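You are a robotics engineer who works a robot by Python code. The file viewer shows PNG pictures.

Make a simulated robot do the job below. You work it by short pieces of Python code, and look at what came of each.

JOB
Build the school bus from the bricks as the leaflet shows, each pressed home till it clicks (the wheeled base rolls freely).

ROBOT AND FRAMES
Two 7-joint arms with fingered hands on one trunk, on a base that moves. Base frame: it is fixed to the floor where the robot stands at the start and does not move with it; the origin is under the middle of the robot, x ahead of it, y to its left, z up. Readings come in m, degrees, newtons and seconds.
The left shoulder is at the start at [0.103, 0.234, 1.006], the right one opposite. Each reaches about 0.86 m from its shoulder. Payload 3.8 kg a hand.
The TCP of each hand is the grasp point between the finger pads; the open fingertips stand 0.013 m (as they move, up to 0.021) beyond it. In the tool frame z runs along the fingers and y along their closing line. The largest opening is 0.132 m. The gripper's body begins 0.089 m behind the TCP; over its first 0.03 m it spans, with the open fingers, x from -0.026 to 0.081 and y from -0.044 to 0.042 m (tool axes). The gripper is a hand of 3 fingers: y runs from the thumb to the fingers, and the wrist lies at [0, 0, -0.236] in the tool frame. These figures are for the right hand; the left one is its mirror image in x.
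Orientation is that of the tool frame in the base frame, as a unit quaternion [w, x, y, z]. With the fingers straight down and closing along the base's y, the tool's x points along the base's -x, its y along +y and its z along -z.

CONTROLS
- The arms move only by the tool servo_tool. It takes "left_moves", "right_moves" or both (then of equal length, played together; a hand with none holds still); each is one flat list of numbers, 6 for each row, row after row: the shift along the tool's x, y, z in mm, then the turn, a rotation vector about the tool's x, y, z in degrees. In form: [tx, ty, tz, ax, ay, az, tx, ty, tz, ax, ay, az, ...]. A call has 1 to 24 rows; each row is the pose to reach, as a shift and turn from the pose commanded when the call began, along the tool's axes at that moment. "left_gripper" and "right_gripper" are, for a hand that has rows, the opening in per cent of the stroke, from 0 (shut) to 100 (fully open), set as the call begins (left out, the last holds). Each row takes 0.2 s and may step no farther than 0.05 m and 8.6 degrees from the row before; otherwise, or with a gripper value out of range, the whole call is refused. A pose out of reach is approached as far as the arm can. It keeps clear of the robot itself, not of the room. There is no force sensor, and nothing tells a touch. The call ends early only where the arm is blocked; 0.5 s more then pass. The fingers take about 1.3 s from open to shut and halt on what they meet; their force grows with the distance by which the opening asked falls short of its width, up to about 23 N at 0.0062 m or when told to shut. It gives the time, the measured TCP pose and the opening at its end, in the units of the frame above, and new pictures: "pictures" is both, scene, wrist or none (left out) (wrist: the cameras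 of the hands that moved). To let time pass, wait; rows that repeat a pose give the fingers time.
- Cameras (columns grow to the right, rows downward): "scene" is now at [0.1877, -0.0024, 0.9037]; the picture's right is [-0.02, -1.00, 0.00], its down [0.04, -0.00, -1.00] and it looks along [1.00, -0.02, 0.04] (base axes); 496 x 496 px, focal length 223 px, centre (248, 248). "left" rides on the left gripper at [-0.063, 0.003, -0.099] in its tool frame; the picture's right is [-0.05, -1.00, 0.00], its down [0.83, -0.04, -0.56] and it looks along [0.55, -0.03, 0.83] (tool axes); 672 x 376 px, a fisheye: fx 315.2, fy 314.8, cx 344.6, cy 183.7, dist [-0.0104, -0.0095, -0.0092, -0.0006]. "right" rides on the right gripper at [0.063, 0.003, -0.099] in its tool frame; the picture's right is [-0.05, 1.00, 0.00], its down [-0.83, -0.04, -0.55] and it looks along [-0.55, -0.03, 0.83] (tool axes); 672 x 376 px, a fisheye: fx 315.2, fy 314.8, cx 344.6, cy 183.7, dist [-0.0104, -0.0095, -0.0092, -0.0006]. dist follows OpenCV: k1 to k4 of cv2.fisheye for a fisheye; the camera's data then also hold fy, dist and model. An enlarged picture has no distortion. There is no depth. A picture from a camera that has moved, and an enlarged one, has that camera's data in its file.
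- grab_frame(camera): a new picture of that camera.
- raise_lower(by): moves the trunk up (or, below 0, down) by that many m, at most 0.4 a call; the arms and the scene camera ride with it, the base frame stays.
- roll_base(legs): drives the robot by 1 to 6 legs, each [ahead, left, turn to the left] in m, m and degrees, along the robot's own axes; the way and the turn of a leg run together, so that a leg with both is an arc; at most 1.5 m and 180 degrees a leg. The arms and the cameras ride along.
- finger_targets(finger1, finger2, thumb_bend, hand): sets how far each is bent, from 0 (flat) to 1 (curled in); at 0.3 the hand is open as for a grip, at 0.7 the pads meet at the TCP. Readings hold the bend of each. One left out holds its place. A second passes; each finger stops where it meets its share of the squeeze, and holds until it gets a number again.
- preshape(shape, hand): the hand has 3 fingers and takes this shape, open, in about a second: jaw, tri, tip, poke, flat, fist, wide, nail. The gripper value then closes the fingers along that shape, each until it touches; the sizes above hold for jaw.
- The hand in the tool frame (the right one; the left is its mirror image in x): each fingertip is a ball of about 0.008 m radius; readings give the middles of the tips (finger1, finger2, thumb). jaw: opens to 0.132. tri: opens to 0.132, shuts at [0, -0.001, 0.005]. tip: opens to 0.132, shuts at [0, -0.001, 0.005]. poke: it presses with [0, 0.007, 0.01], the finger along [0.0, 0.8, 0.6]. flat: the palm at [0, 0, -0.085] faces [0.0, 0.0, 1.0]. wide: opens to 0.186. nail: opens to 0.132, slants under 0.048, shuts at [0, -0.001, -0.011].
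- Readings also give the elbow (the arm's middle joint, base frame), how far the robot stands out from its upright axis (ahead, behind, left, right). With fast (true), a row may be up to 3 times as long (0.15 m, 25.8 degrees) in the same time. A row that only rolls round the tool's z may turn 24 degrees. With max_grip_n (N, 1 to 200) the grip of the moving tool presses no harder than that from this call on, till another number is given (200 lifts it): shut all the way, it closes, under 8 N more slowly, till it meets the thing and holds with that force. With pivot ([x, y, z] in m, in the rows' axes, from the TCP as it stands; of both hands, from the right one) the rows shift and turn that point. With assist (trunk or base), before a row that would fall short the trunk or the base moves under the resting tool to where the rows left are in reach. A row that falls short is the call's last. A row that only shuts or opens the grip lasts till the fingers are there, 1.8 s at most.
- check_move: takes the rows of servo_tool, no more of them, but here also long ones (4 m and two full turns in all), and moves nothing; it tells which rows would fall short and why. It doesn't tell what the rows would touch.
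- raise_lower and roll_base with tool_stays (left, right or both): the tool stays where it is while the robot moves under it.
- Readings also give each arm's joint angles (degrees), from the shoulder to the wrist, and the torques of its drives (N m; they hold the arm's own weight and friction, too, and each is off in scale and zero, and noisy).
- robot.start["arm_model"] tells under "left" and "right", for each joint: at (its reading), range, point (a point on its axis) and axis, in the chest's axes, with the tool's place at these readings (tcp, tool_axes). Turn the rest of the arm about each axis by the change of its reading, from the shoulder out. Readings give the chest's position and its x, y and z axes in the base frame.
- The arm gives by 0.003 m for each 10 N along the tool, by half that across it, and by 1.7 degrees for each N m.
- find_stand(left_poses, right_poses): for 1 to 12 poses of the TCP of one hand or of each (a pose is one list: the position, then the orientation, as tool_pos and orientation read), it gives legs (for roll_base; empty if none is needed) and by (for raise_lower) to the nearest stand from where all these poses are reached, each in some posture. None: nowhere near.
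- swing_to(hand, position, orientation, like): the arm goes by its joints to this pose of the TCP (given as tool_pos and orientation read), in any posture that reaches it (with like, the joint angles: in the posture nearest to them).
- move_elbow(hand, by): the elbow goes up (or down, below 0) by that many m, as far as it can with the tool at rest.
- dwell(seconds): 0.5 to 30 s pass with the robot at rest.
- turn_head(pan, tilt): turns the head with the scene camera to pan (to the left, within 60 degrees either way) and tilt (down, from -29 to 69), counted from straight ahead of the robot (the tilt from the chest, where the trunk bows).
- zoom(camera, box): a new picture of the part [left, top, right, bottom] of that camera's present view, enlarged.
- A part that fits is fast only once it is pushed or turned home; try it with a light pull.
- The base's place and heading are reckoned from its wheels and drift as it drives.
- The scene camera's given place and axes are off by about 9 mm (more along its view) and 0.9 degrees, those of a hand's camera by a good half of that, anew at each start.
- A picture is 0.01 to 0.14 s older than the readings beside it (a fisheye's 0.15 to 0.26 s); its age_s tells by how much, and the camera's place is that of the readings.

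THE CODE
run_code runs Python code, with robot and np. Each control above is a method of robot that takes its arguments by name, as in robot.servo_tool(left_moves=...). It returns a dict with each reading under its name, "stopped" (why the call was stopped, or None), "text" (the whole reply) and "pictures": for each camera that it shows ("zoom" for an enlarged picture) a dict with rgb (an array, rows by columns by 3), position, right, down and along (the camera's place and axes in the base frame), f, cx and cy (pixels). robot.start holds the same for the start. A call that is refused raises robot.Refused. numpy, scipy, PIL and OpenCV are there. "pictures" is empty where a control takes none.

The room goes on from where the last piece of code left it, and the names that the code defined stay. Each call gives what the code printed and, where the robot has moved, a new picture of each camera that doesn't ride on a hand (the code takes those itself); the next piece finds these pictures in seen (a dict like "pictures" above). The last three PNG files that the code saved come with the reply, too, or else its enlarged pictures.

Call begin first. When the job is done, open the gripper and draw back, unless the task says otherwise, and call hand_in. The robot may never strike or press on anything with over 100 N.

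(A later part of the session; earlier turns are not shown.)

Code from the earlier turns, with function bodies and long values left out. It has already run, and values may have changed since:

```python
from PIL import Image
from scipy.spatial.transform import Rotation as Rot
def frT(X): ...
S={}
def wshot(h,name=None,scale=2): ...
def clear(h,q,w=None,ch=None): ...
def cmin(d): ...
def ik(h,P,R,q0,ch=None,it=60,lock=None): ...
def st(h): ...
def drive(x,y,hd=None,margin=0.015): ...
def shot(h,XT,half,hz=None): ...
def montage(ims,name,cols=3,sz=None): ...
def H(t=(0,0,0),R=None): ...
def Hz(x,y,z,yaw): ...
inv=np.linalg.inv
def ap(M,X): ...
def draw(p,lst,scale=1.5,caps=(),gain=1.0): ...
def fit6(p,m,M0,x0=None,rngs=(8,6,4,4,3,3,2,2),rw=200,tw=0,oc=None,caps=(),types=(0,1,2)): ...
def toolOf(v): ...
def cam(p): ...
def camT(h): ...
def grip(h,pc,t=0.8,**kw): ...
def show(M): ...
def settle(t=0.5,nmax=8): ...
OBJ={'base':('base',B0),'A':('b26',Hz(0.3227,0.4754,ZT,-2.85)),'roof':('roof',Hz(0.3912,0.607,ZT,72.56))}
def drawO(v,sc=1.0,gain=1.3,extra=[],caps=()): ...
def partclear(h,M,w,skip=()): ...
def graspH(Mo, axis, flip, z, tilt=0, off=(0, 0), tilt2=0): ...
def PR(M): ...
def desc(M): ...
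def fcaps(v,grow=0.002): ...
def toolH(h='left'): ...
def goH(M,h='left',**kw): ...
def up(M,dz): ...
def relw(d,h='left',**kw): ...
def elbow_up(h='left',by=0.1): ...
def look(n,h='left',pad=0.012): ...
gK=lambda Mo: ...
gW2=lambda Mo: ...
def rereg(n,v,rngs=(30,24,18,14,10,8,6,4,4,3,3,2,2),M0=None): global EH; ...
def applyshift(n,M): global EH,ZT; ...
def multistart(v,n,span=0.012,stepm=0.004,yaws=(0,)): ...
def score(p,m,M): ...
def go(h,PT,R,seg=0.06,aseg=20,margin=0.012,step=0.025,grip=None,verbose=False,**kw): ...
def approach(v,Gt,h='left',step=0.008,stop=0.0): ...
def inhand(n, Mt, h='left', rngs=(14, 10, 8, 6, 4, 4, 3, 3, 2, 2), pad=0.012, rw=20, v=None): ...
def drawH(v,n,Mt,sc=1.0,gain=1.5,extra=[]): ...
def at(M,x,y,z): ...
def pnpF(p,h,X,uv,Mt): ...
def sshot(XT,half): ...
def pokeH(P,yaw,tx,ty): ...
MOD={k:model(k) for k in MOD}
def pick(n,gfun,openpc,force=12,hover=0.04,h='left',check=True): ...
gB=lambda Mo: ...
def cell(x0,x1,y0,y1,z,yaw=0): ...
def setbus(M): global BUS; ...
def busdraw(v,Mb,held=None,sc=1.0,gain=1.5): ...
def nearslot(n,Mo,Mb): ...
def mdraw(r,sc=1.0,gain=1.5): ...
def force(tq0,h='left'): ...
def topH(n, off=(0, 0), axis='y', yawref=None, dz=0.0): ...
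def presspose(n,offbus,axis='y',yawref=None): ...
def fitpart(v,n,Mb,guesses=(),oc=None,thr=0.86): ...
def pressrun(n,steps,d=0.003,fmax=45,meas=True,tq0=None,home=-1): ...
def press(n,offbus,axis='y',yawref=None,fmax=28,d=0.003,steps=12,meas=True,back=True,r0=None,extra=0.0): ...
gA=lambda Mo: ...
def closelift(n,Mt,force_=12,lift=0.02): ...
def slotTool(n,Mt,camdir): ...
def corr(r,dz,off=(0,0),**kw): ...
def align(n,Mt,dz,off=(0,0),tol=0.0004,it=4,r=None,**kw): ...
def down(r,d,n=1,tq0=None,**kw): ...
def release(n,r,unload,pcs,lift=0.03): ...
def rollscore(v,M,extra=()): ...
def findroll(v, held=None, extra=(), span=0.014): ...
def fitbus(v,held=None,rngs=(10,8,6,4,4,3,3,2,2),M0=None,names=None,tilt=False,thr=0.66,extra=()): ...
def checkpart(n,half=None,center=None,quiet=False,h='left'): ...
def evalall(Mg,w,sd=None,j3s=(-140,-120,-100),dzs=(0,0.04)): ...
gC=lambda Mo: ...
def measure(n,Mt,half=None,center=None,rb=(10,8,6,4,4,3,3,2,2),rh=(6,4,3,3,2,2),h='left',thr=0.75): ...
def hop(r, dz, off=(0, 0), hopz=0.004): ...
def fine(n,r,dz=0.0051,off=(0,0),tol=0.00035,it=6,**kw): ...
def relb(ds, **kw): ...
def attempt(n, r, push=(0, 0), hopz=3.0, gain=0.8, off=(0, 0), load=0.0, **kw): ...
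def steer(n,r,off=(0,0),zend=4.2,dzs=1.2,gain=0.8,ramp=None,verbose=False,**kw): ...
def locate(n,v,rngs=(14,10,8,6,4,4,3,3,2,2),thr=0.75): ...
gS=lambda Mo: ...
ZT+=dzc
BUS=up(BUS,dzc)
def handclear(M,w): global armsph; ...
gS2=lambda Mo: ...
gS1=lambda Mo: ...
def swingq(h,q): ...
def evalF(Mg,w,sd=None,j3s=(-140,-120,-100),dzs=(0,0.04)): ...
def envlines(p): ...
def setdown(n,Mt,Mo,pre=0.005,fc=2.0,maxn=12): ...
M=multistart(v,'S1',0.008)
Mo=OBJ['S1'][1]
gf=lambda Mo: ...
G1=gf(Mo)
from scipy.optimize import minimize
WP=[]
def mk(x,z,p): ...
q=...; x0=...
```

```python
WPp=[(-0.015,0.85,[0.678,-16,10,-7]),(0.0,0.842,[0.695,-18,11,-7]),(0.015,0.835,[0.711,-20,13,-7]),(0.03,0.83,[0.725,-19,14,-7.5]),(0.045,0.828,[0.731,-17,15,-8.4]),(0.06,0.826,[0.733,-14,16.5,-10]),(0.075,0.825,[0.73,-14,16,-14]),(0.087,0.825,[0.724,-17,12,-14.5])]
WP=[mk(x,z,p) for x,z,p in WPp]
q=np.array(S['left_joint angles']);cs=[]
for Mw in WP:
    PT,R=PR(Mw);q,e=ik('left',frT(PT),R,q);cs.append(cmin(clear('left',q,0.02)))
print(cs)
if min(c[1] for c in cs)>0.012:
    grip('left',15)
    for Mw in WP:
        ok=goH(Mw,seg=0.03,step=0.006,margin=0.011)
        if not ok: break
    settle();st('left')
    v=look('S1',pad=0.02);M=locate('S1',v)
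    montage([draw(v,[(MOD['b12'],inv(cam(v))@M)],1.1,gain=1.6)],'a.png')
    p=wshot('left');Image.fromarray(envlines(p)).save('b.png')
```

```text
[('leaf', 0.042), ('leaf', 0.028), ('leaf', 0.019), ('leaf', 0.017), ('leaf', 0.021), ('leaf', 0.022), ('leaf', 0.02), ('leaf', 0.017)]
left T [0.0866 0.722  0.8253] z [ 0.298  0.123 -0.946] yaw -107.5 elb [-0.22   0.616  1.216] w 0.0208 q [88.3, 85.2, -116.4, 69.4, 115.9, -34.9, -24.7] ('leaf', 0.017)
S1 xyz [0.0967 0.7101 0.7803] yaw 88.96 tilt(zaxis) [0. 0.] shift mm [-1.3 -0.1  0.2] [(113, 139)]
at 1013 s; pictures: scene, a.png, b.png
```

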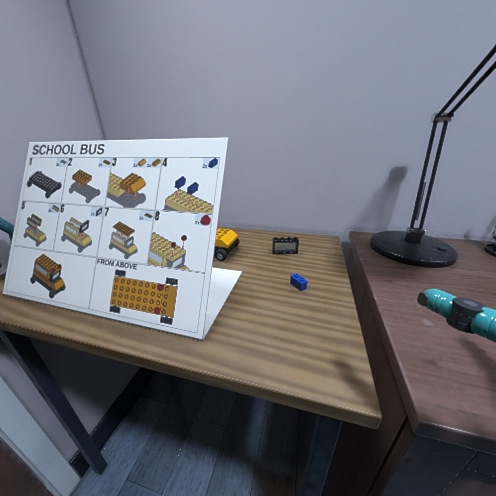

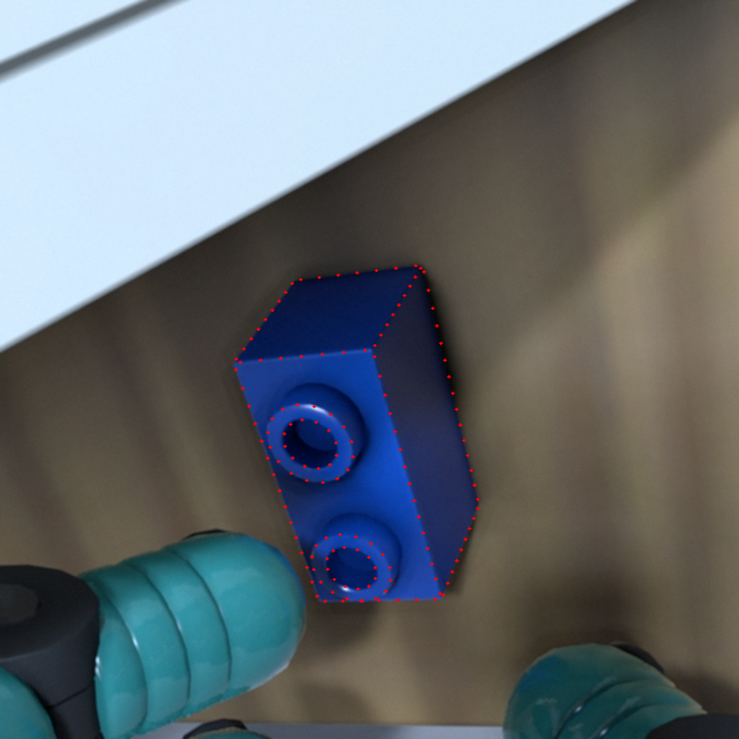

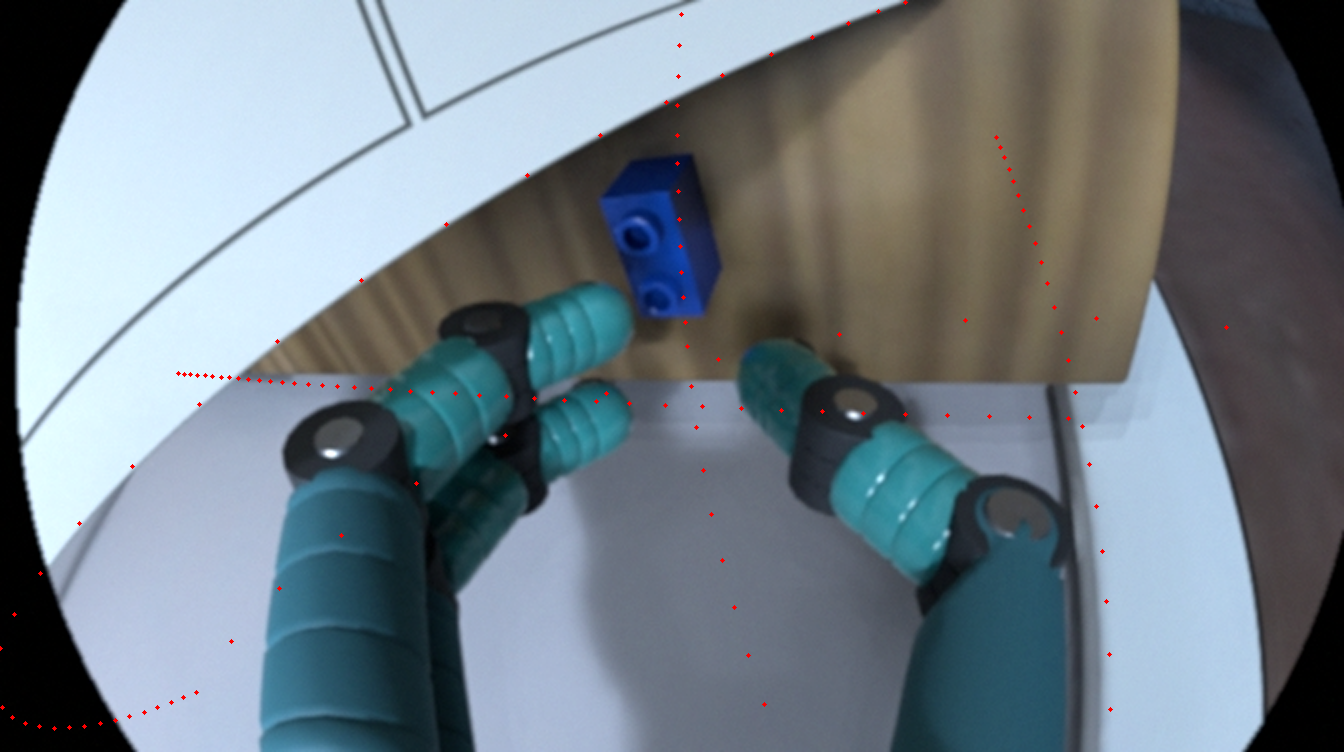

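```python
OBJ['S1']=('b12',H([0,0,ZT-M[2,3]])@M)
gf=lambda Mo:graspH(H([0.001,0.0015,0])@Mo@Hz(0,0,0,-19),'y',-1,0.0132,5,tilt2=-14)
G1=gf(OBJ['S1'][1]);print({k:round(float(x),3) for k,x in handclear(G1,0.031).items() if x<0.05})
grip('left',23);print(S['left_width'])
tp=ap(inv(OBJ['S1'][1])@G1,np.array(S['left_fingertips']));print(tp.round(4))
ok=goH(up(G1,0.026),seg=0.02,step=0.004,margin=0.009);settle();st('left')
if ok:
    v=look('S1');M=locate('S1',v);OBJ['S1']=('b12',H([0,0,ZT-M[2,3]])@M)
    approach(v,gf(M),step=0.004,stop=0.004);st('left')
    v=look('S1');M=locate('S1',v,rngs=(8,6,4,3,2,2));Mt=inv(toolOf(v))@M
    print(ap(inv(Mt),np.array(S['left_fingertips'])).round(4).tolist())
    montage([draw(v,[(MOD['b12'],inv(cam(v))@M)],1.1,gain=1.6)],'a.png')
```

```text
{'left': 0.016, 'frame': 0.027, 'leaf': 0.012}
0.0304
[[-0.0173 -0.019   0.0181]
 [ 0.0059 -0.0257  0.0196]
 [ 0.0091  0.0212  0.0081]]
left T [0.0963 0.715  0.8225] z [ 0.255 -0.    -0.967] yaw -110.3 elb [-0.207  0.61   1.191] w 0.0304 q [82.5, 81.5, -108.2, 58.6, 128.7, -44.7, -41.6] ('left', 0.013)
S1 xyz [0.0972 0.7105 0.7797] yaw 88.92 tilt(zaxis) [0. 0.] shift mm [ 0.5  0.5 -0.4] [(133, 149)]
left T [0.0988 0.7106 0.8035] z [ 0.254 -0.001 -0.967] yaw -109.8 elb [-0.201  0.607  1.179] w 0.0304 q [80.0, 79.4, -107.3, 57.3, 129.1, -43.0, -41.2] ('leaf', 0.013)
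S1 xyz [0.0972 0.7102 0.7804] yaw 89.02 tilt(zaxis) [0. 0.] shift mm [ 0.1 -0.3  0.3] [(113, 139)]
[[-0.0184, -0.0206, 0.023], [0.0047, -0.0272, 0.0245], [0.0078, 0.0198, 0.013]]
at 1021 s; pictures: scene, a.png
```

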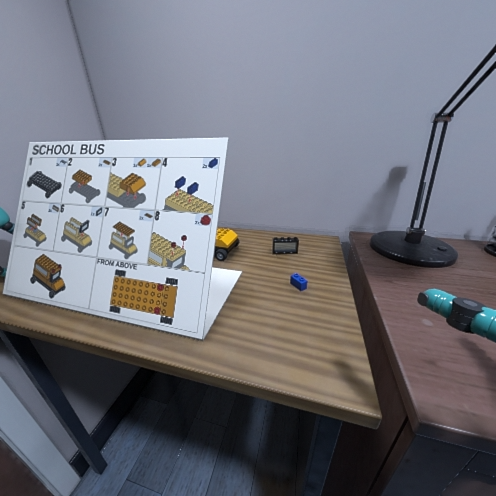

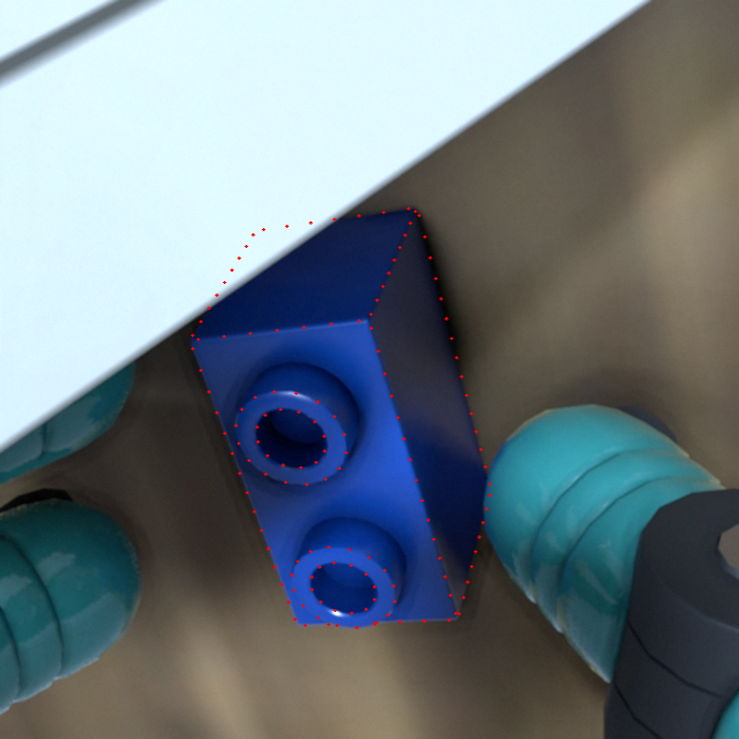

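```python
relw([-0.0003,0.002,-0.0045],step=0.0015);settle()
v=look('S1');M=locate('S1',v,rngs=(8,6,4,3,2,2));Mt=inv(toolOf(v))@M
print(ap(inv(Mt),np.array(S['left_fingertips'])).round(4).tolist());st('left')
grip('left',0,max_grip_n=6);print(S['left_width'],S['left_fingertips'])
v=look('S1');best_=None
for yw in(0,-7,-13,-19):
    M6,x,q_=fit6(v,MOD['b12'],inv(cam(v))@M@Hz(0,0,0,yw),rngs=(20,14,10,8,6,4,3,2,2),rw=20,caps=fcaps(v));print(yw,q_,show(cam(v)@M6))
    if best_ is None or q_[0]>best_[1][0]:best_=(M6,q_)
Mt=camT('left')@best_[0];print(ap(inv(Mt),np.array(S['left_fingertips'])).round(4).tolist())
montage([draw(v,[(MOD['b12'],best_[0])],1.1,gain=1.6)],'a.png')
```

```text
S1 xyz [0.0976 0.7101 0.7799] yaw 88.94 tilt(zaxis) [0. 0.] shift mm [ 0.4 -0.4 -0.2] [(120, 145)]
[[-0.0169, -0.0194, 0.0204], [0.0062, -0.026, 0.0218], [0.0094, 0.0218, 0.0105]]
left T [0.0966 0.7122 0.8004] z [ 0.254 -0.    -0.967] yaw -109.7 elb [-0.2    0.607  1.178] w 0.0305 q [79.3, 79.1, -106.9, 56.6, 129.4, -43.0, -41.7] ('leaf', 0.013)
0.0122 [[-0.0127, 0.0142, 0.0054], [0.0119, 0.0136, 0.0054], [-0.0005, -0.0167, 0.0046]]
0 (42, 108) xyz [0.0973 0.7097 0.7808] yaw 83.92 tilt(zaxis) [-0.91 -0.62]
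-7 (54, 110) xyz [0.0968 0.7091 0.7814] yaw 81.58 tilt(zaxis) [-0.93  0.08]
-13 (102, 118) xyz [0.0968 0.7089 0.7816] yaw 74.94 tilt(zaxis) [-3.42  0.5 ]
-19 (102, 118) xyz [0.0968 0.7089 0.7816] yaw 74.93 tilt(zaxis) [-3.43  0.5 ]
[[-0.0105, -0.0144, 0.0149], [0.014, -0.0154, 0.0166], [0.004, 0.0152, 0.011]]
at 1026 s; pictures: scene, a.png
```

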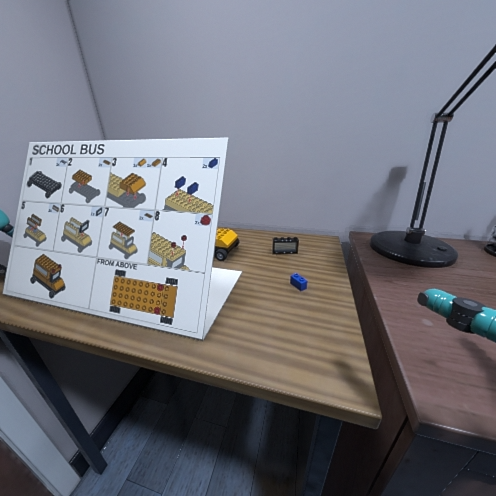

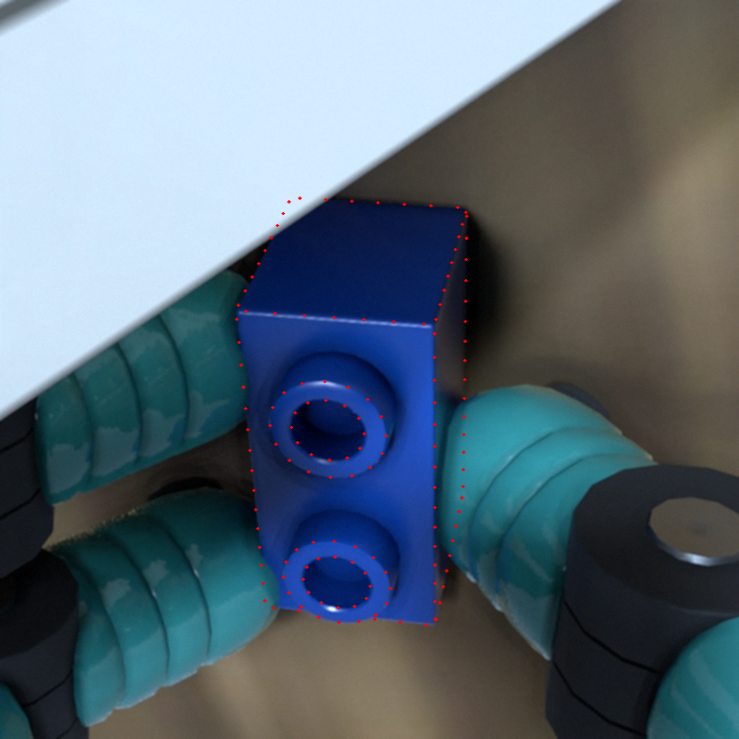

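```python
grip('left',0,max_grip_n=8)
relw([0,0.001,0.024],step=0.004);settle();Mt,vb=inhand('S1',Mt)
ok=True
for Mw in WP[::-1]:
    ok=goH(Mw,seg=0.03,step=0.006,margin=0.010)
    if not ok: break
st('left');Mt,vb=inhand('S1',Mt)
if ok:
    T1=toolH();ok=goH(at(T1,-0.055,0.60,0.88),seg=0.05) and goH(at(T1,-0.055,0.25,0.88),seg=0.08)
    Mo=Hz(0.105,0.125,ZT,55);Gs=Mo@inv(Mt);print(evalF(Gs,0.028),partclear('left',Gs,0.03)['S2'])
    if ok: ok=goH(at(Gs,0.0,0.13,0.88),seg=0.06) and goH(up(Gs,0.05),seg=0.06)
settle();st('left');print(ok);Mt,vb=inhand('S1',Mt)
p=wshot('left');Image.fromarray(envlines(p)).save('a.png')
```

```text
inhand S1 d mm [-0.04 -0.15 -0.12] deg [-0.31  0.01 -0.18] (95, 110) | world xyz [0.0986 0.7108 0.8035] yaw 74.71 tilt(zaxis) [-3.76  0.67]
left T [-0.0143  0.6784  0.8488] z [ 0.166  0.127 -0.978] yaw -106.2 elb [-0.294  0.636  1.257] w 0.0118 q [96.5, 99.3, -120.9, 95.3, 94.7, -43.2, -4.6] ('handle', 0.043)
inhand S1 d mm [ 0.25 -0.06 -0.14] deg [ 0.59  0.1  -0.31] (90, 108) | world xyz [-0.0148  0.6791  0.8287] yaw 78.53 tilt(zaxis) [ 1.98 -5.97]
[(-140, (0.056, 'leaf'), [120, 15, -140, 85, 121, -23, 30]), (-120, (0.056, 'leaf'), [108, 26, -120, 85, 94, -40, 40]), (-100, (0.056, 'leaf'), [95, 31, -100, 85, 79, -56, 39])] 0.031805242964928614
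left T [0.1072 0.1262 0.8498] z [ 0.194 -0.058 -0.979] yaw -129.1 elb [-0.053  0.388  1.2  ] w 0.013 q [99.3, 34.0, -97.8, 89.1, 83.5, -59.5, 37.9] ('leaf', 0.059)
True
inhand S1 d mm [-0.24 -0.4   0.53] deg [-1.81  0.36 -0.25] (92, 107) | world xyz [0.106  0.1236 0.8311] yaw 54.68 tilt(zaxis) [-1.34  1.27]
at 1056 s; pictures: scene, a.png
```

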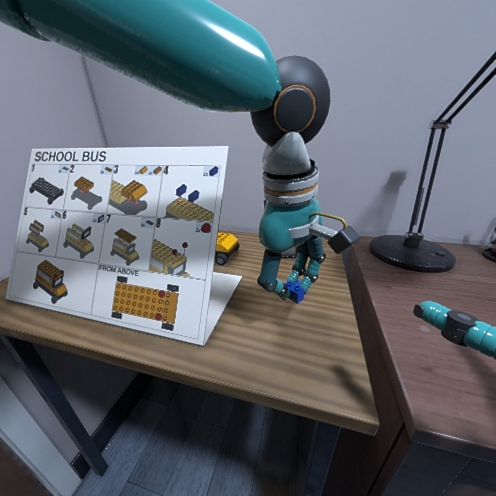

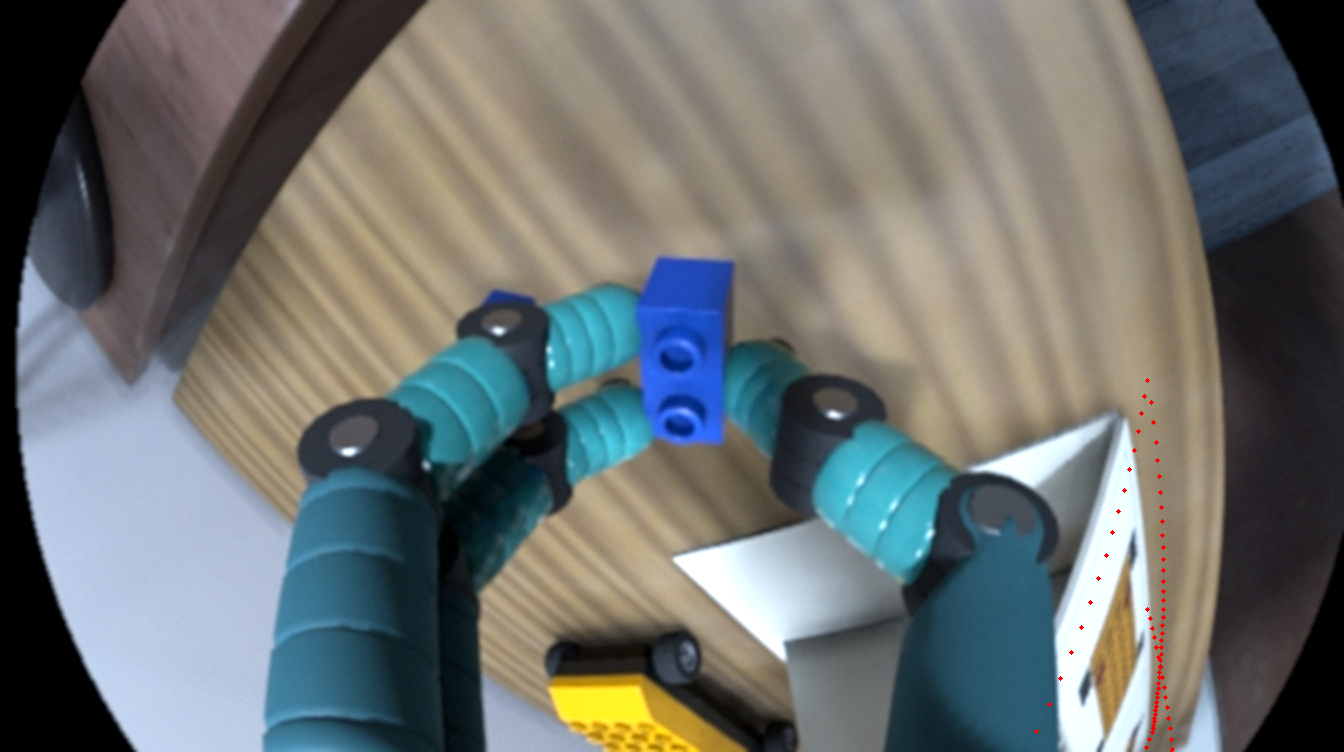

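```python
setdown('S1',Mt,Mo)
Mt,vb=inhand('S1',Mt);OBJ['S1']=('b12',toolH()@Mt)
grip('left',14);grip('left',21);relw([0,0,0.03],step=0.005);settle()
v=look('S1');M=multistart(v,'S1',0.004);OBJ['S1']=('b12',H([0,0,ZT-M[2,3]])@M)
gseat=lambda Mo:graspH(Mo,'y',-1,0.0138,0)
goH(up(gseat(OBJ['S1'][1]),0.035),step=0.01);settle()
Mt,v=pick('S1',gseat,21)
print(ap(inv(Mt),np.array(S['left_fingertips'])).round(4).tolist())
montage([draw(v,[(MOD['b12'],inv(camT('left'))@Mt)],1.1,gain=1.2)],'a.png')
```

```text
[(np.float64(5.1), np.float64(1.0), 0.1), (np.float64(2.4), np.float64(-0.7), 0.4), (np.float64(1.8), np.float64(-0.3), -0.3), (np.float64(1.0), np.float64(-0.1), 0.0), (np.float64(0.5), np.float64(0.4), 1.2), (np.float64(0.1), np.float64(0.9), 3.9)]
inhand S1 d mm [ 0.08 -0.06  0.55] deg [-0.4  -0.14  0.23] (89, 108) | world xyz [0.1058 0.1248 0.7803] yaw 55.53 tilt(zaxis) [-0.3  -0.11]
S1 xyz [0.1056 0.125  0.7806] yaw 55.49 tilt(zaxis) [-0.34 -0.04] [(118, 150)]
S1 xyz [0.1064 0.1251 0.7801] yaw 55.53 tilt(zaxis) [-0.34 -0.04] shift mm [ 0.8  0.1 -0. ] [(110, 130)]
parts ('S2', 0.027)
left T [0.104  0.1257 0.8007] z [ 0.003  0.005 -1.   ] yaw -124.8 elb [-0.05   0.349  1.157] w 0.0269 q [94.6, 25.2, -97.3, 71.1, 95.0, -65.6, 27.3] ('leaf', 0.063)
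S1 xyz [0.1055 0.1247 0.7798] yaw 55.63 tilt(zaxis) [-0.34 -0.04] shift mm [-0.9 -0.4 -0.3] [(102, 128)]
err in tool mm [-0.04  1.    0.98] [-0.3  -0.03 -0.39]
S1 xyz [0.1061 0.1239 0.78  ] yaw 55.60 tilt(zaxis) [-0.34 -0.04] shift mm [-0.3 -1.2 -0.1] [(105, 128)]
err in tool mm [-0.18 -0.35 -0.45]
[[-0.0116, -0.0224, 0.0137], [0.012, -0.0216, 0.0127], [-0.0002, 0.0227, 0.0149]]
at 1084 s; pictures: scene, a.png
```

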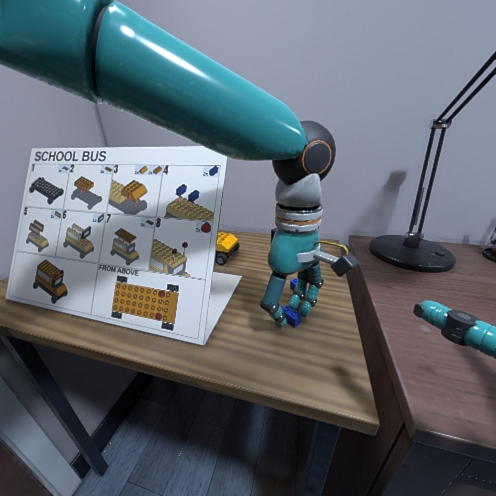

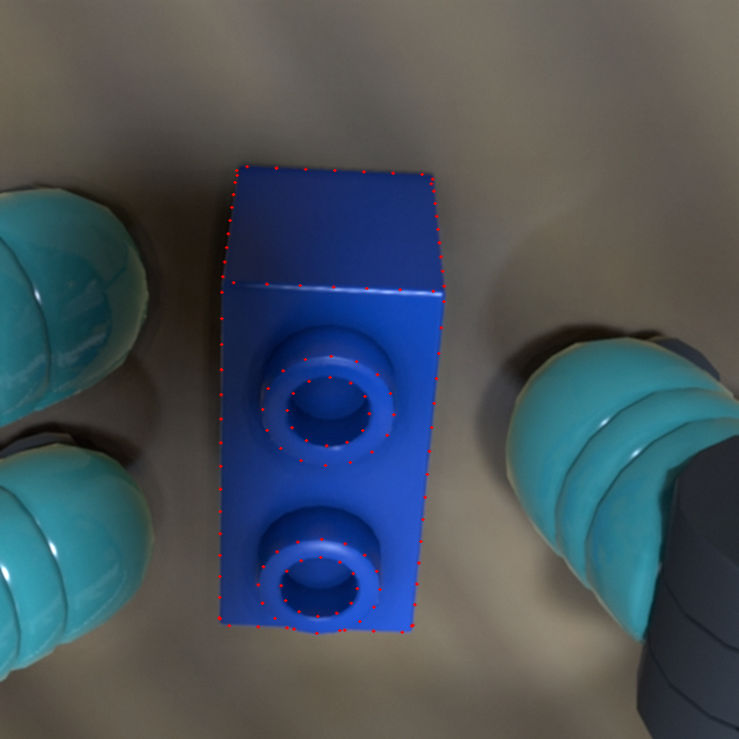

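```python
relw([0,0,0.0013],step=0.002);settle()
v=look('S1');M=locate('S1',v,rngs=(8,6,4,3,2,2));Mt=inv(toolOf(v))@M
Mt,vb=closelift('S1',Mt,12,lift=0.03)
T1=toolH()
ok=goH(at(T1,0.03,0.13,0.93)) and goH(at(T1,-0.02,0.2,1.05)) and goH(at(Hz(0,0,0,-30)@T1,0.04,0.35,1.12));elbow_up();print(ok)
if ok: print(drive(-0.25,0.216,-20.8));st('left');st('right')
p=wshot('left');Image.fromarray(envlines(p)).save('a.png')
```

```text
S1 xyz [0.1062 0.1246 0.7806] yaw 55.62 tilt(zaxis) [-0.34 -0.04] shift mm [-0.2 -0.5  0.5] [(108, 129)]
width 0.0124
inhand S1 d mm [ 0.55 -0.85 -0.19] deg [-2.67 -0.12 -0.32] (30, 98) | world xyz [0.1072 0.1246 0.7804] yaw 55.30 tilt(zaxis) [-2.6   1.38]
inhand S1 d mm [ 1.28 -0.21 -3.26] deg [-0.53  1.46 -2.1 ] (31, 87) | world xyz [0.1077 0.1264 0.8056] yaw 53.04 tilt(zaxis) [-2.16  2.91]
width 0.0124 tips in part [[-0.0144, -0.0152, 0.0165], [0.0103, -0.0143, 0.0166], [-0.0041, 0.0125, 0.0197]]
left T [0.0396 0.352  1.1223] z [ 0.001  0.003 -1.   ] yaw -154.1 elb [-0.212  0.505  1.416] w 0.0115 q [146.7, 68.0, -129.8, 99.4, 130.5, -75.2, -28.6] ('leaf', 0.121)
True
at [-0.2524  0.2223] -20.799999999999997
True
left T [0.2527 0.2866 1.1236] z [ 0.001 -0.006 -1.   ] yaw -177.7 elb [0.08  0.527 1.415] w 0.0115 q [146.6, 68.3, -129.6, 99.4, 130.6, -75.2, -28.7] ('leaf', 0.101)
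right T [ 0.0636 -0.0843  0.9204] z [ 0.989 -0.033 -0.142] yaw 177.7 elb [-0.46  -0.108  0.891] w 0.132 q [-11.6, 26.5, -16.9, 137.2, -3.2, -27.0, 114.1] ('table', 0.099)
at 1108 s; pictures: scene, a.png
```

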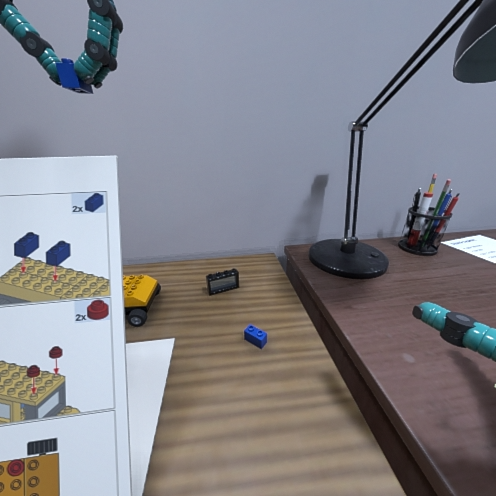

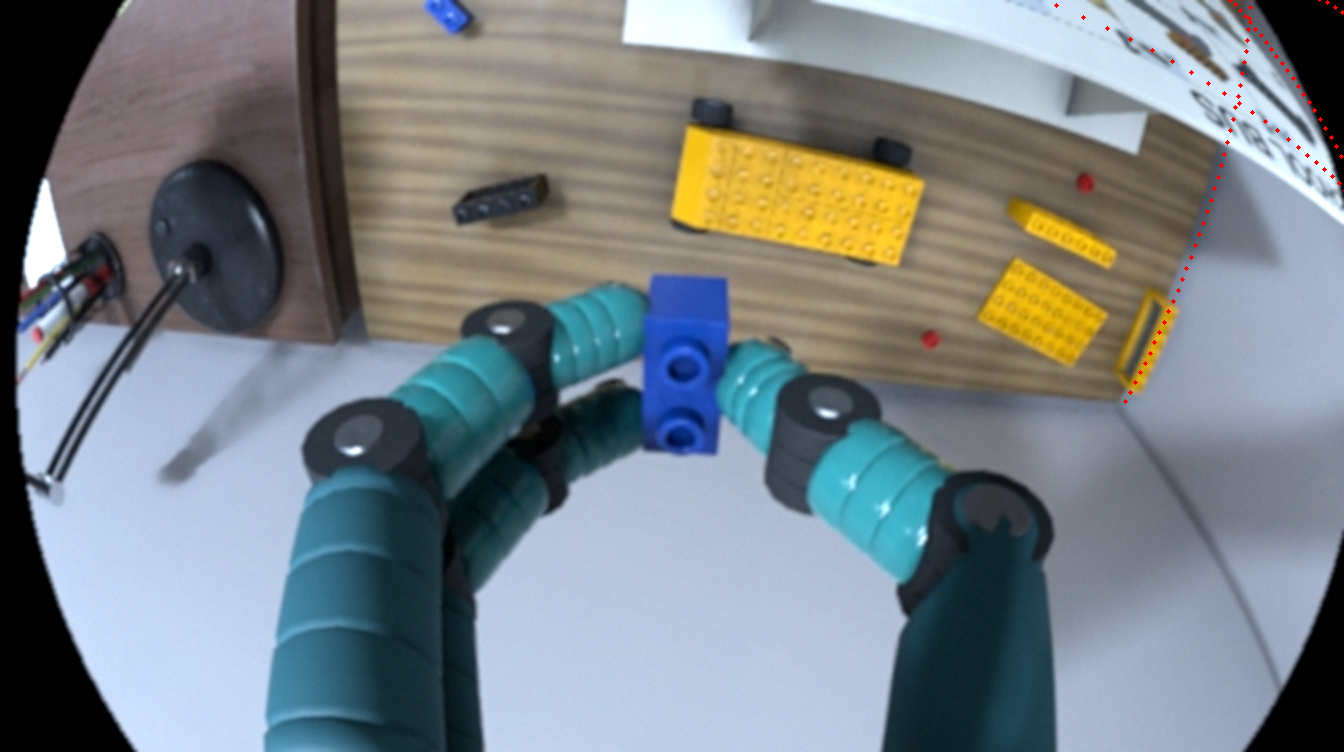

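```python
v=shot('left',toolH()[:3,3]+[0,0,-0.005],0.026,0.014);best_=None
Mt0=inv(gseat(np.eye(4)))
for rx in(-30,-20,-10,0,10,20,30):
  for dz in(0,0.003):
    Mg=Mt0@H([0,0,0.0138+dz])@H(R=Rot.from_euler('x',rx,degrees=True).as_matrix())@H([0,0,-0.0138])
    M6,x,q_=fit6(v,MOD['b12'],inv(camT('left'))@Mg,rngs=(24,16,10,8,6,4,3,2,2),rw=10,caps=fcaps(v))
    if best_ is None or q_[0]>best_[1][0]:best_=(M6,q_)
Mt=camT('left')@best_[0];print(best_[1],show(toolH()@Mt),ap(inv(Mt),np.array(S['left_fingertips'])).round(4).tolist(),S['left_fingertips'])
z=sshot(toolH()[:3,3],0.05)
montage([draw(v,[(MOD['b12'],best_[0])],1.0,gain=1.2),z['rgb']],'a.png',2,672)
```

```text
(82, 95) xyz [0.2534 0.2871 1.1048] yaw 2.23 tilt(zaxis) [-0.2  -0.91] [[-0.0122, -0.0137, 0.0136], [0.0117, -0.0133, 0.0141], [-0.0013, 0.0134, 0.0148]] [[-0.0116, 0.0134, 0.0055], [0.0123, 0.013, 0.0049], [-0.0007, -0.0137, 0.0037]]
at 1108 s; pictures: a.png
```

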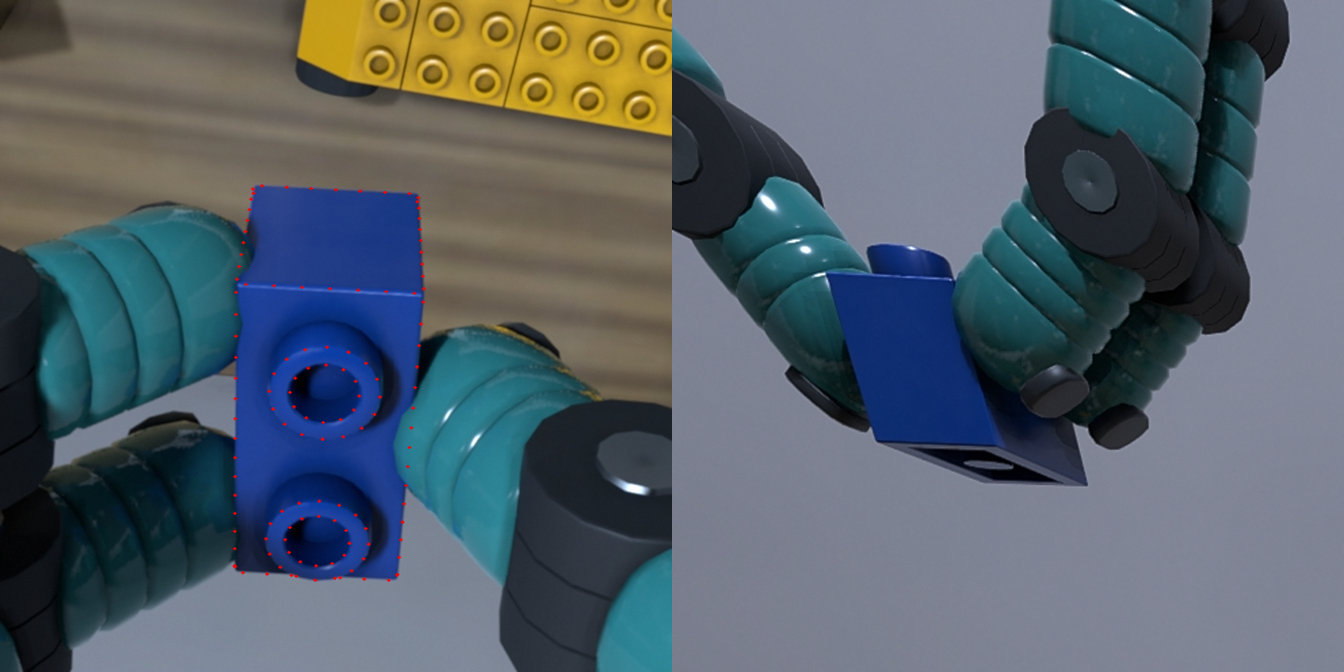

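```python
v=shot('left',[0.33,0.50,0.80],0.20,0.02)
vr=look('roof',pad=0.03);M=multistart(vr,'roof',0.016,yaws=(0,))
applyshift('roof',M);setbus(OBJ['base'][1])
Image.fromarray(drawO(v,1.8,gain=1.1)).save('a.png')
Mb,qb=fitbus(shot('left',BUS[:3,3]+[0,0,0.01],0.1,0.02));print(show(Mb),qb,show(BUS))
```

```text
roof xyz [0.3913 0.6133 0.7788] yaw 72.75 tilt(zaxis) [0. 0.] [(1005, 1179)]
shift at part [ 0.0093 -0.0004  0.    ] yaw 0.24
xyz [0.3056 0.3625 0.8121] yaw -95.17 tilt(zaxis) [0. 0.] (1624, 1766) xyz [0.3071 0.3633 0.8117] yaw -95.14 tilt(zaxis) [0. 0.]
at 1108 s; pictures: a.png
```

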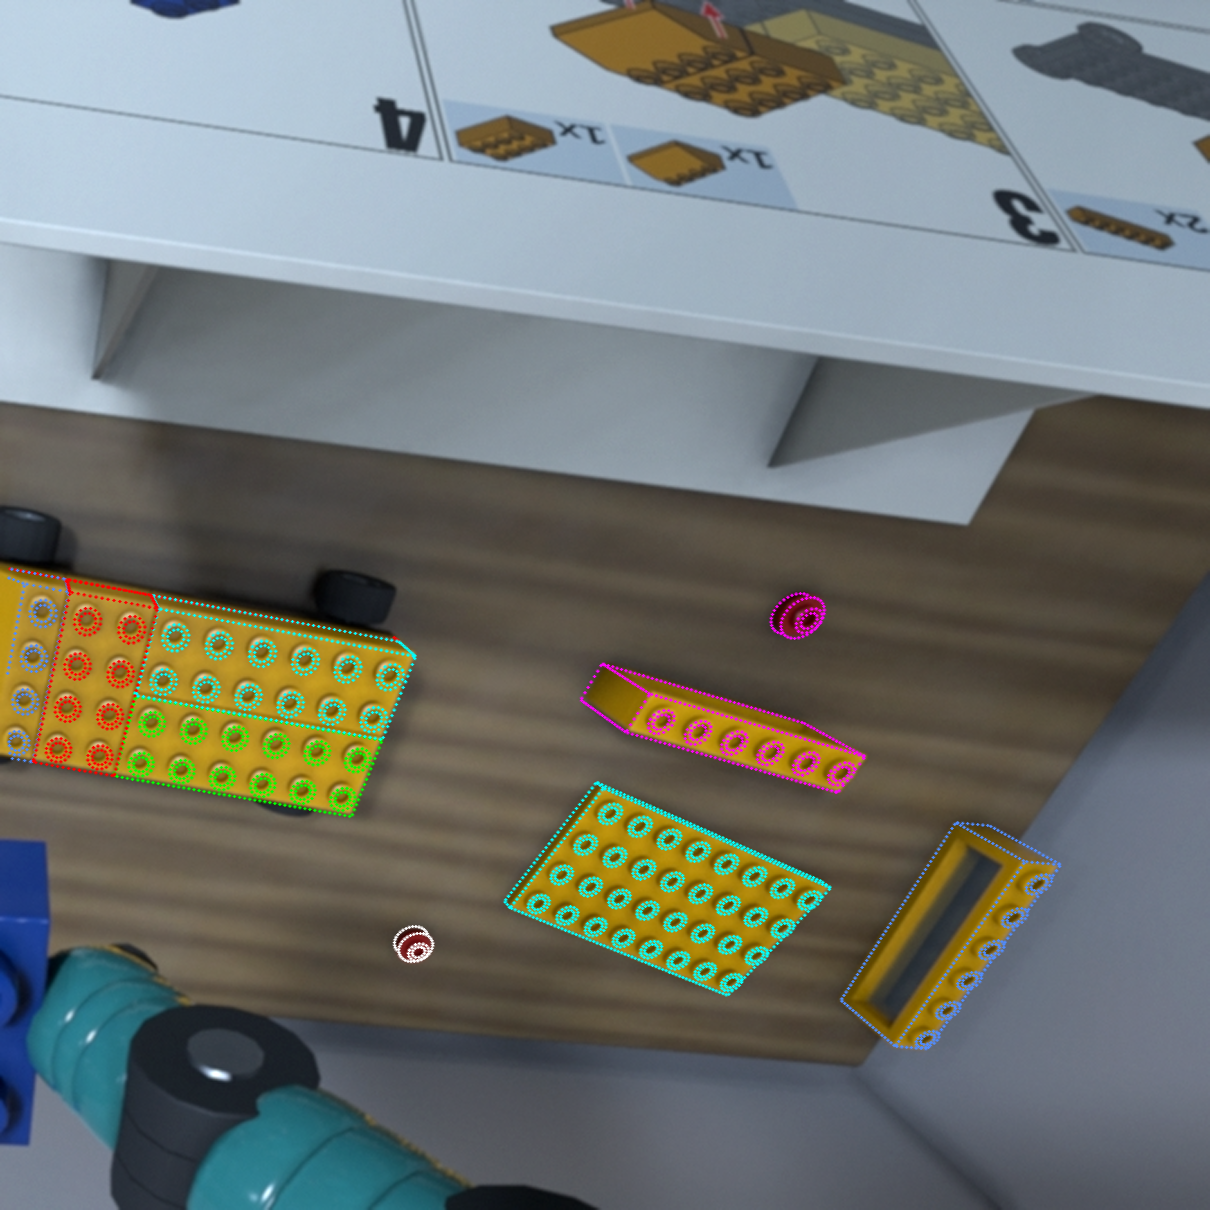

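```python
Mk=Mb.copy();Mk[2,3]=BUS[2,3];setbus(Mk)
for cd in([-1,0,0],[1,0,0]):
    Ts=slotTool('S1',Mt,cd);print(desc(Ts),evalF(Ts,0.02))
print({k:S[k] for k in S if 'head' in k.lower()})
z=robot.zoom(camera='scene',box=[0,180,125,305])['pictures']['zoom']
Image.fromarray(z['rgb']).resize((1000,1000),Image.BICUBIC).save('a.png')
```

```text
p [0.3101 0.4181 0.8497] z [-0.   -0.02 -1.  ] cam side [-1.    0.09  0.  ] [(-140, (0.047, 'leaf'), [114, 71, -140, 95, 118, -42, -51]), (-120, (0.047, 'leaf'), [102, 78, -120, 96, 106, -52, -46]), (-100, (0.047, 'leaf'), [88, 80, -100, 96, 99, -60, -44])]
p [0.3113 0.4184 0.8497] z [ 0.    0.02 -1.  ] cam side [ 1.   -0.09  0.  ] [(-140, (0.073, 'leaf'), [114, 70, -140, 95, 115, -43, 132]), (-120, (0.073, 'leaf'), [102, 77, -120, 96, 104, -53, 137]), (-100, (0.067, 'leaf'), [88, 79, -100, 96, 96, -62, 139])]
{'robot x, y, heading': [0.6481, 0.1172, -45.4], 'head pan, tilt': [12.1, 25.0]}
at 1108 s; pictures: a.png
```

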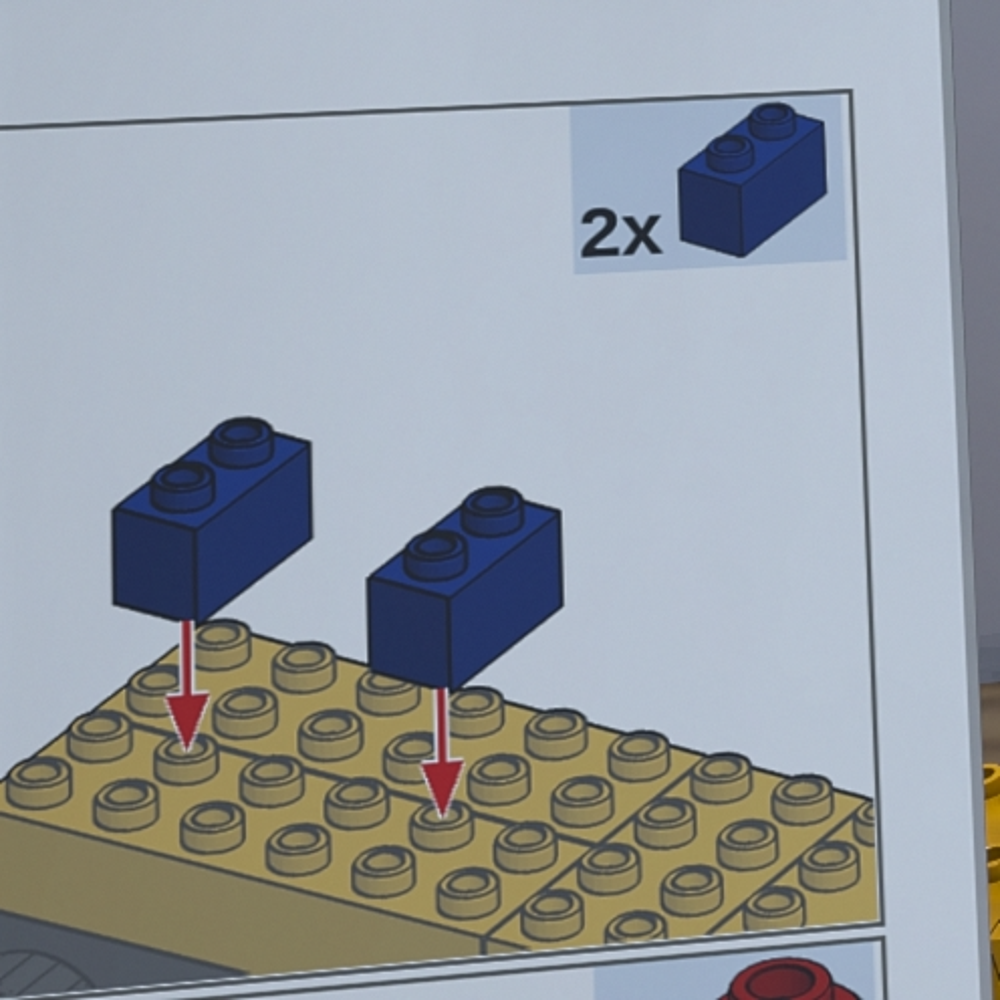

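```python
Ts=slotTool('S1',Mt,[-1,0,0])
ok=goH(at(Ts,0.33,0.36,1.08)) and goH(at(Ts,0.325,0.41,0.95));elbow_up()
ok=ok and goH(up(Ts,0.025),step=0.015);settle();st('left')
r=measure('S1',Mt)
r=align('S1',r['Mt'],0.012,tol=0.0007,it=2,r=r)
Image.fromarray(mdraw(r,1.5,1.1)).save('a.png')
```

```text
left T [0.325  0.4064 0.9513] z [-0.009 -0.028 -1.   ] yaw 174.9 elb [0.117 0.554 1.348] w 0.0114 q [127.5, 72.0, -144.1, 92.9, 127.5, -53.5, -56.8] ('leaf', 0.06)
left T [0.3106 0.4194 0.8748] z [-0.    -0.022 -1.   ] yaw 175.1 elb [0.13  0.588 1.284] w 0.0116 q [108.9, 78.2, -126.1, 96.9, 109.8, -52.0, -46.9] ('leaf', 0.053)
S1 err mm [-1.27  1.79 24.31] deg [-0.18 -0.33 -0.09] | slip mm [-0.6 -0.   0.7] deg [-0.3  0.4 -0.2] (93, 97) | bus [0.3043 0.3627 0.8129] -95.15 (479, 508)
S1 err mm [-0.85  0.84 12.56] deg [-0.22 -0.29 -0.14] | slip mm [-0.  0.  0.] deg [ 0.1  0.  -0. ] (95, 97) | bus [0.3041 0.3617 0.8127] -95.08 (379, 408)
S1 err mm [ 0.19  0.81 11.92] deg [-0.15  0.33 -0.07] | slip mm [ 0. -0. -0.] deg [ 0. -0.  0.] (96, 97) | bus [0.3036 0.3622 0.813 ] -95.07 (372, 402)
at 1122 s; pictures: scene, a.png
```

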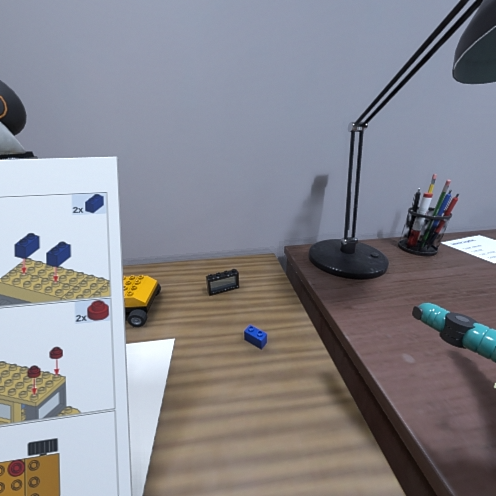

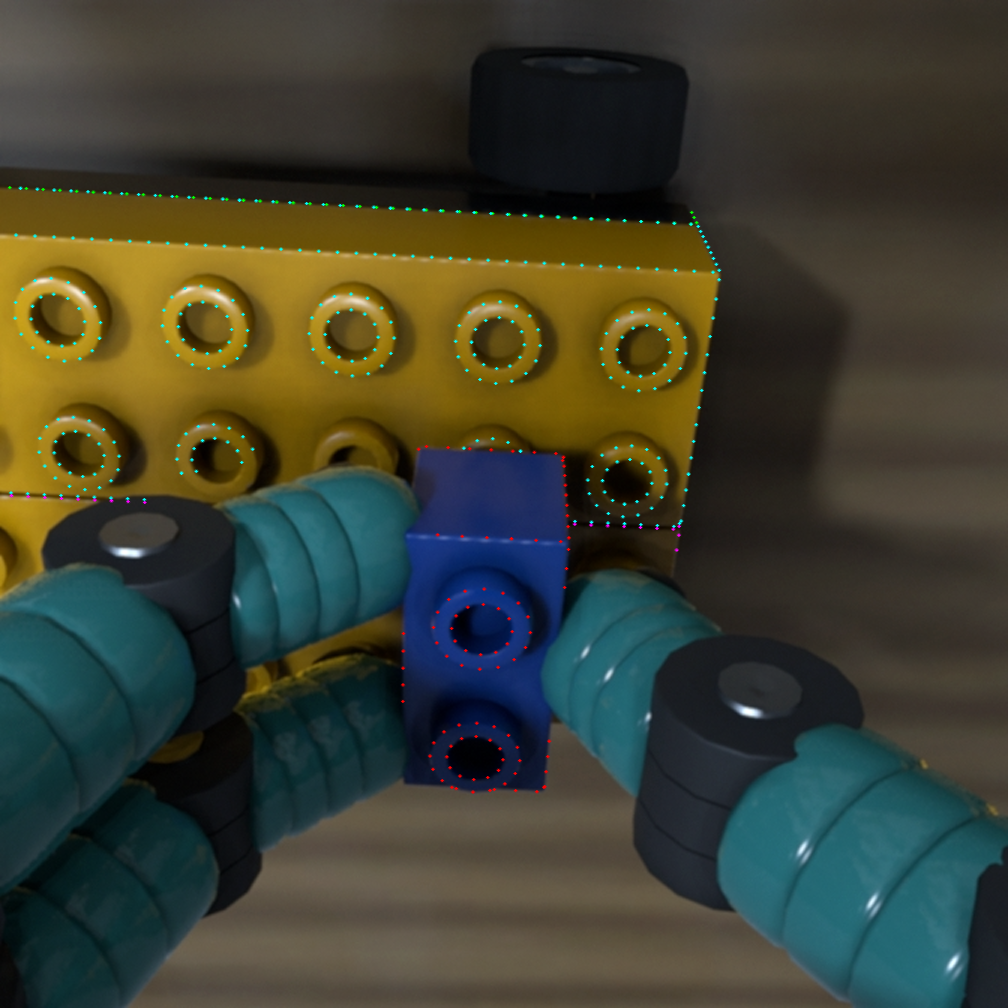

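```python
grip('left',0,max_grip_n=15)
r=measure('S1',r['Mt']);tq0=list(S['left_joint torques'])
r=steer('S1',r)
r=down(r,0.001,3,tq0)
Image.fromarray(mdraw(r,1.5,1.1)).save('a.png')
```

```text
S1 err mm [ 0.33  0.76 12.07] deg [-0.37 -0.39  0.13] | slip mm [-0.1 -0.2  0.1] deg [-0.7  0.2  0.2] (93, 97) | bus [0.3035 0.3622 0.813 ] -95.07 (372, 402)
(0.3 0.8 12.1) (-4.8 -0.4 10.2) (2.2 -0.4 7.9) (1.2 0.7 7.9) (0.2 0.7 6.4) (-4.7 -0.8 8.2) (1.5 -0.3 4.2)
S1 err mm [ 1.52 -0.27  4.22] deg [ 0.01 -0.1   0.25] | slip mm [ 0. -0. -0.] deg [ 0.  0. -0.] (90, 97) | bus [0.3043 0.362  0.8124] -95.04 (319, 353)
S1 err mm [1.54 0.53 4.17] deg [-0.07  0.99  0.17] | slip mm [-0.   0.1  0.2] deg [ 1.1  0.2 -0.1] (94, 97) | bus [0.3043 0.3614 0.8121] -95.05 (325, 360)
   F 2.4 w 0.0112
S1 err mm [1.51 0.53 4.11] deg [-0.13  1.45  0.11] | slip mm [-0.1  0.1  0.1] deg [ 0.5  0.1 -0.1] (93, 97) | bus [0.304  0.3615 0.8126] -95.1 (325, 359)
   F 3.6 w 0.0113
S1 err mm [1.52 0.48 4.01] deg [-0.07  2.45 -0.03] | slip mm [0.1 0.1 0.2] deg [ 1.1  0.3 -0.4] (91, 98) | bus [0.3039 0.3616 0.8128] -95.13 (326, 362)
   F 6.9 w 0.0114
at 1138 s; pictures: scene, a.png
```

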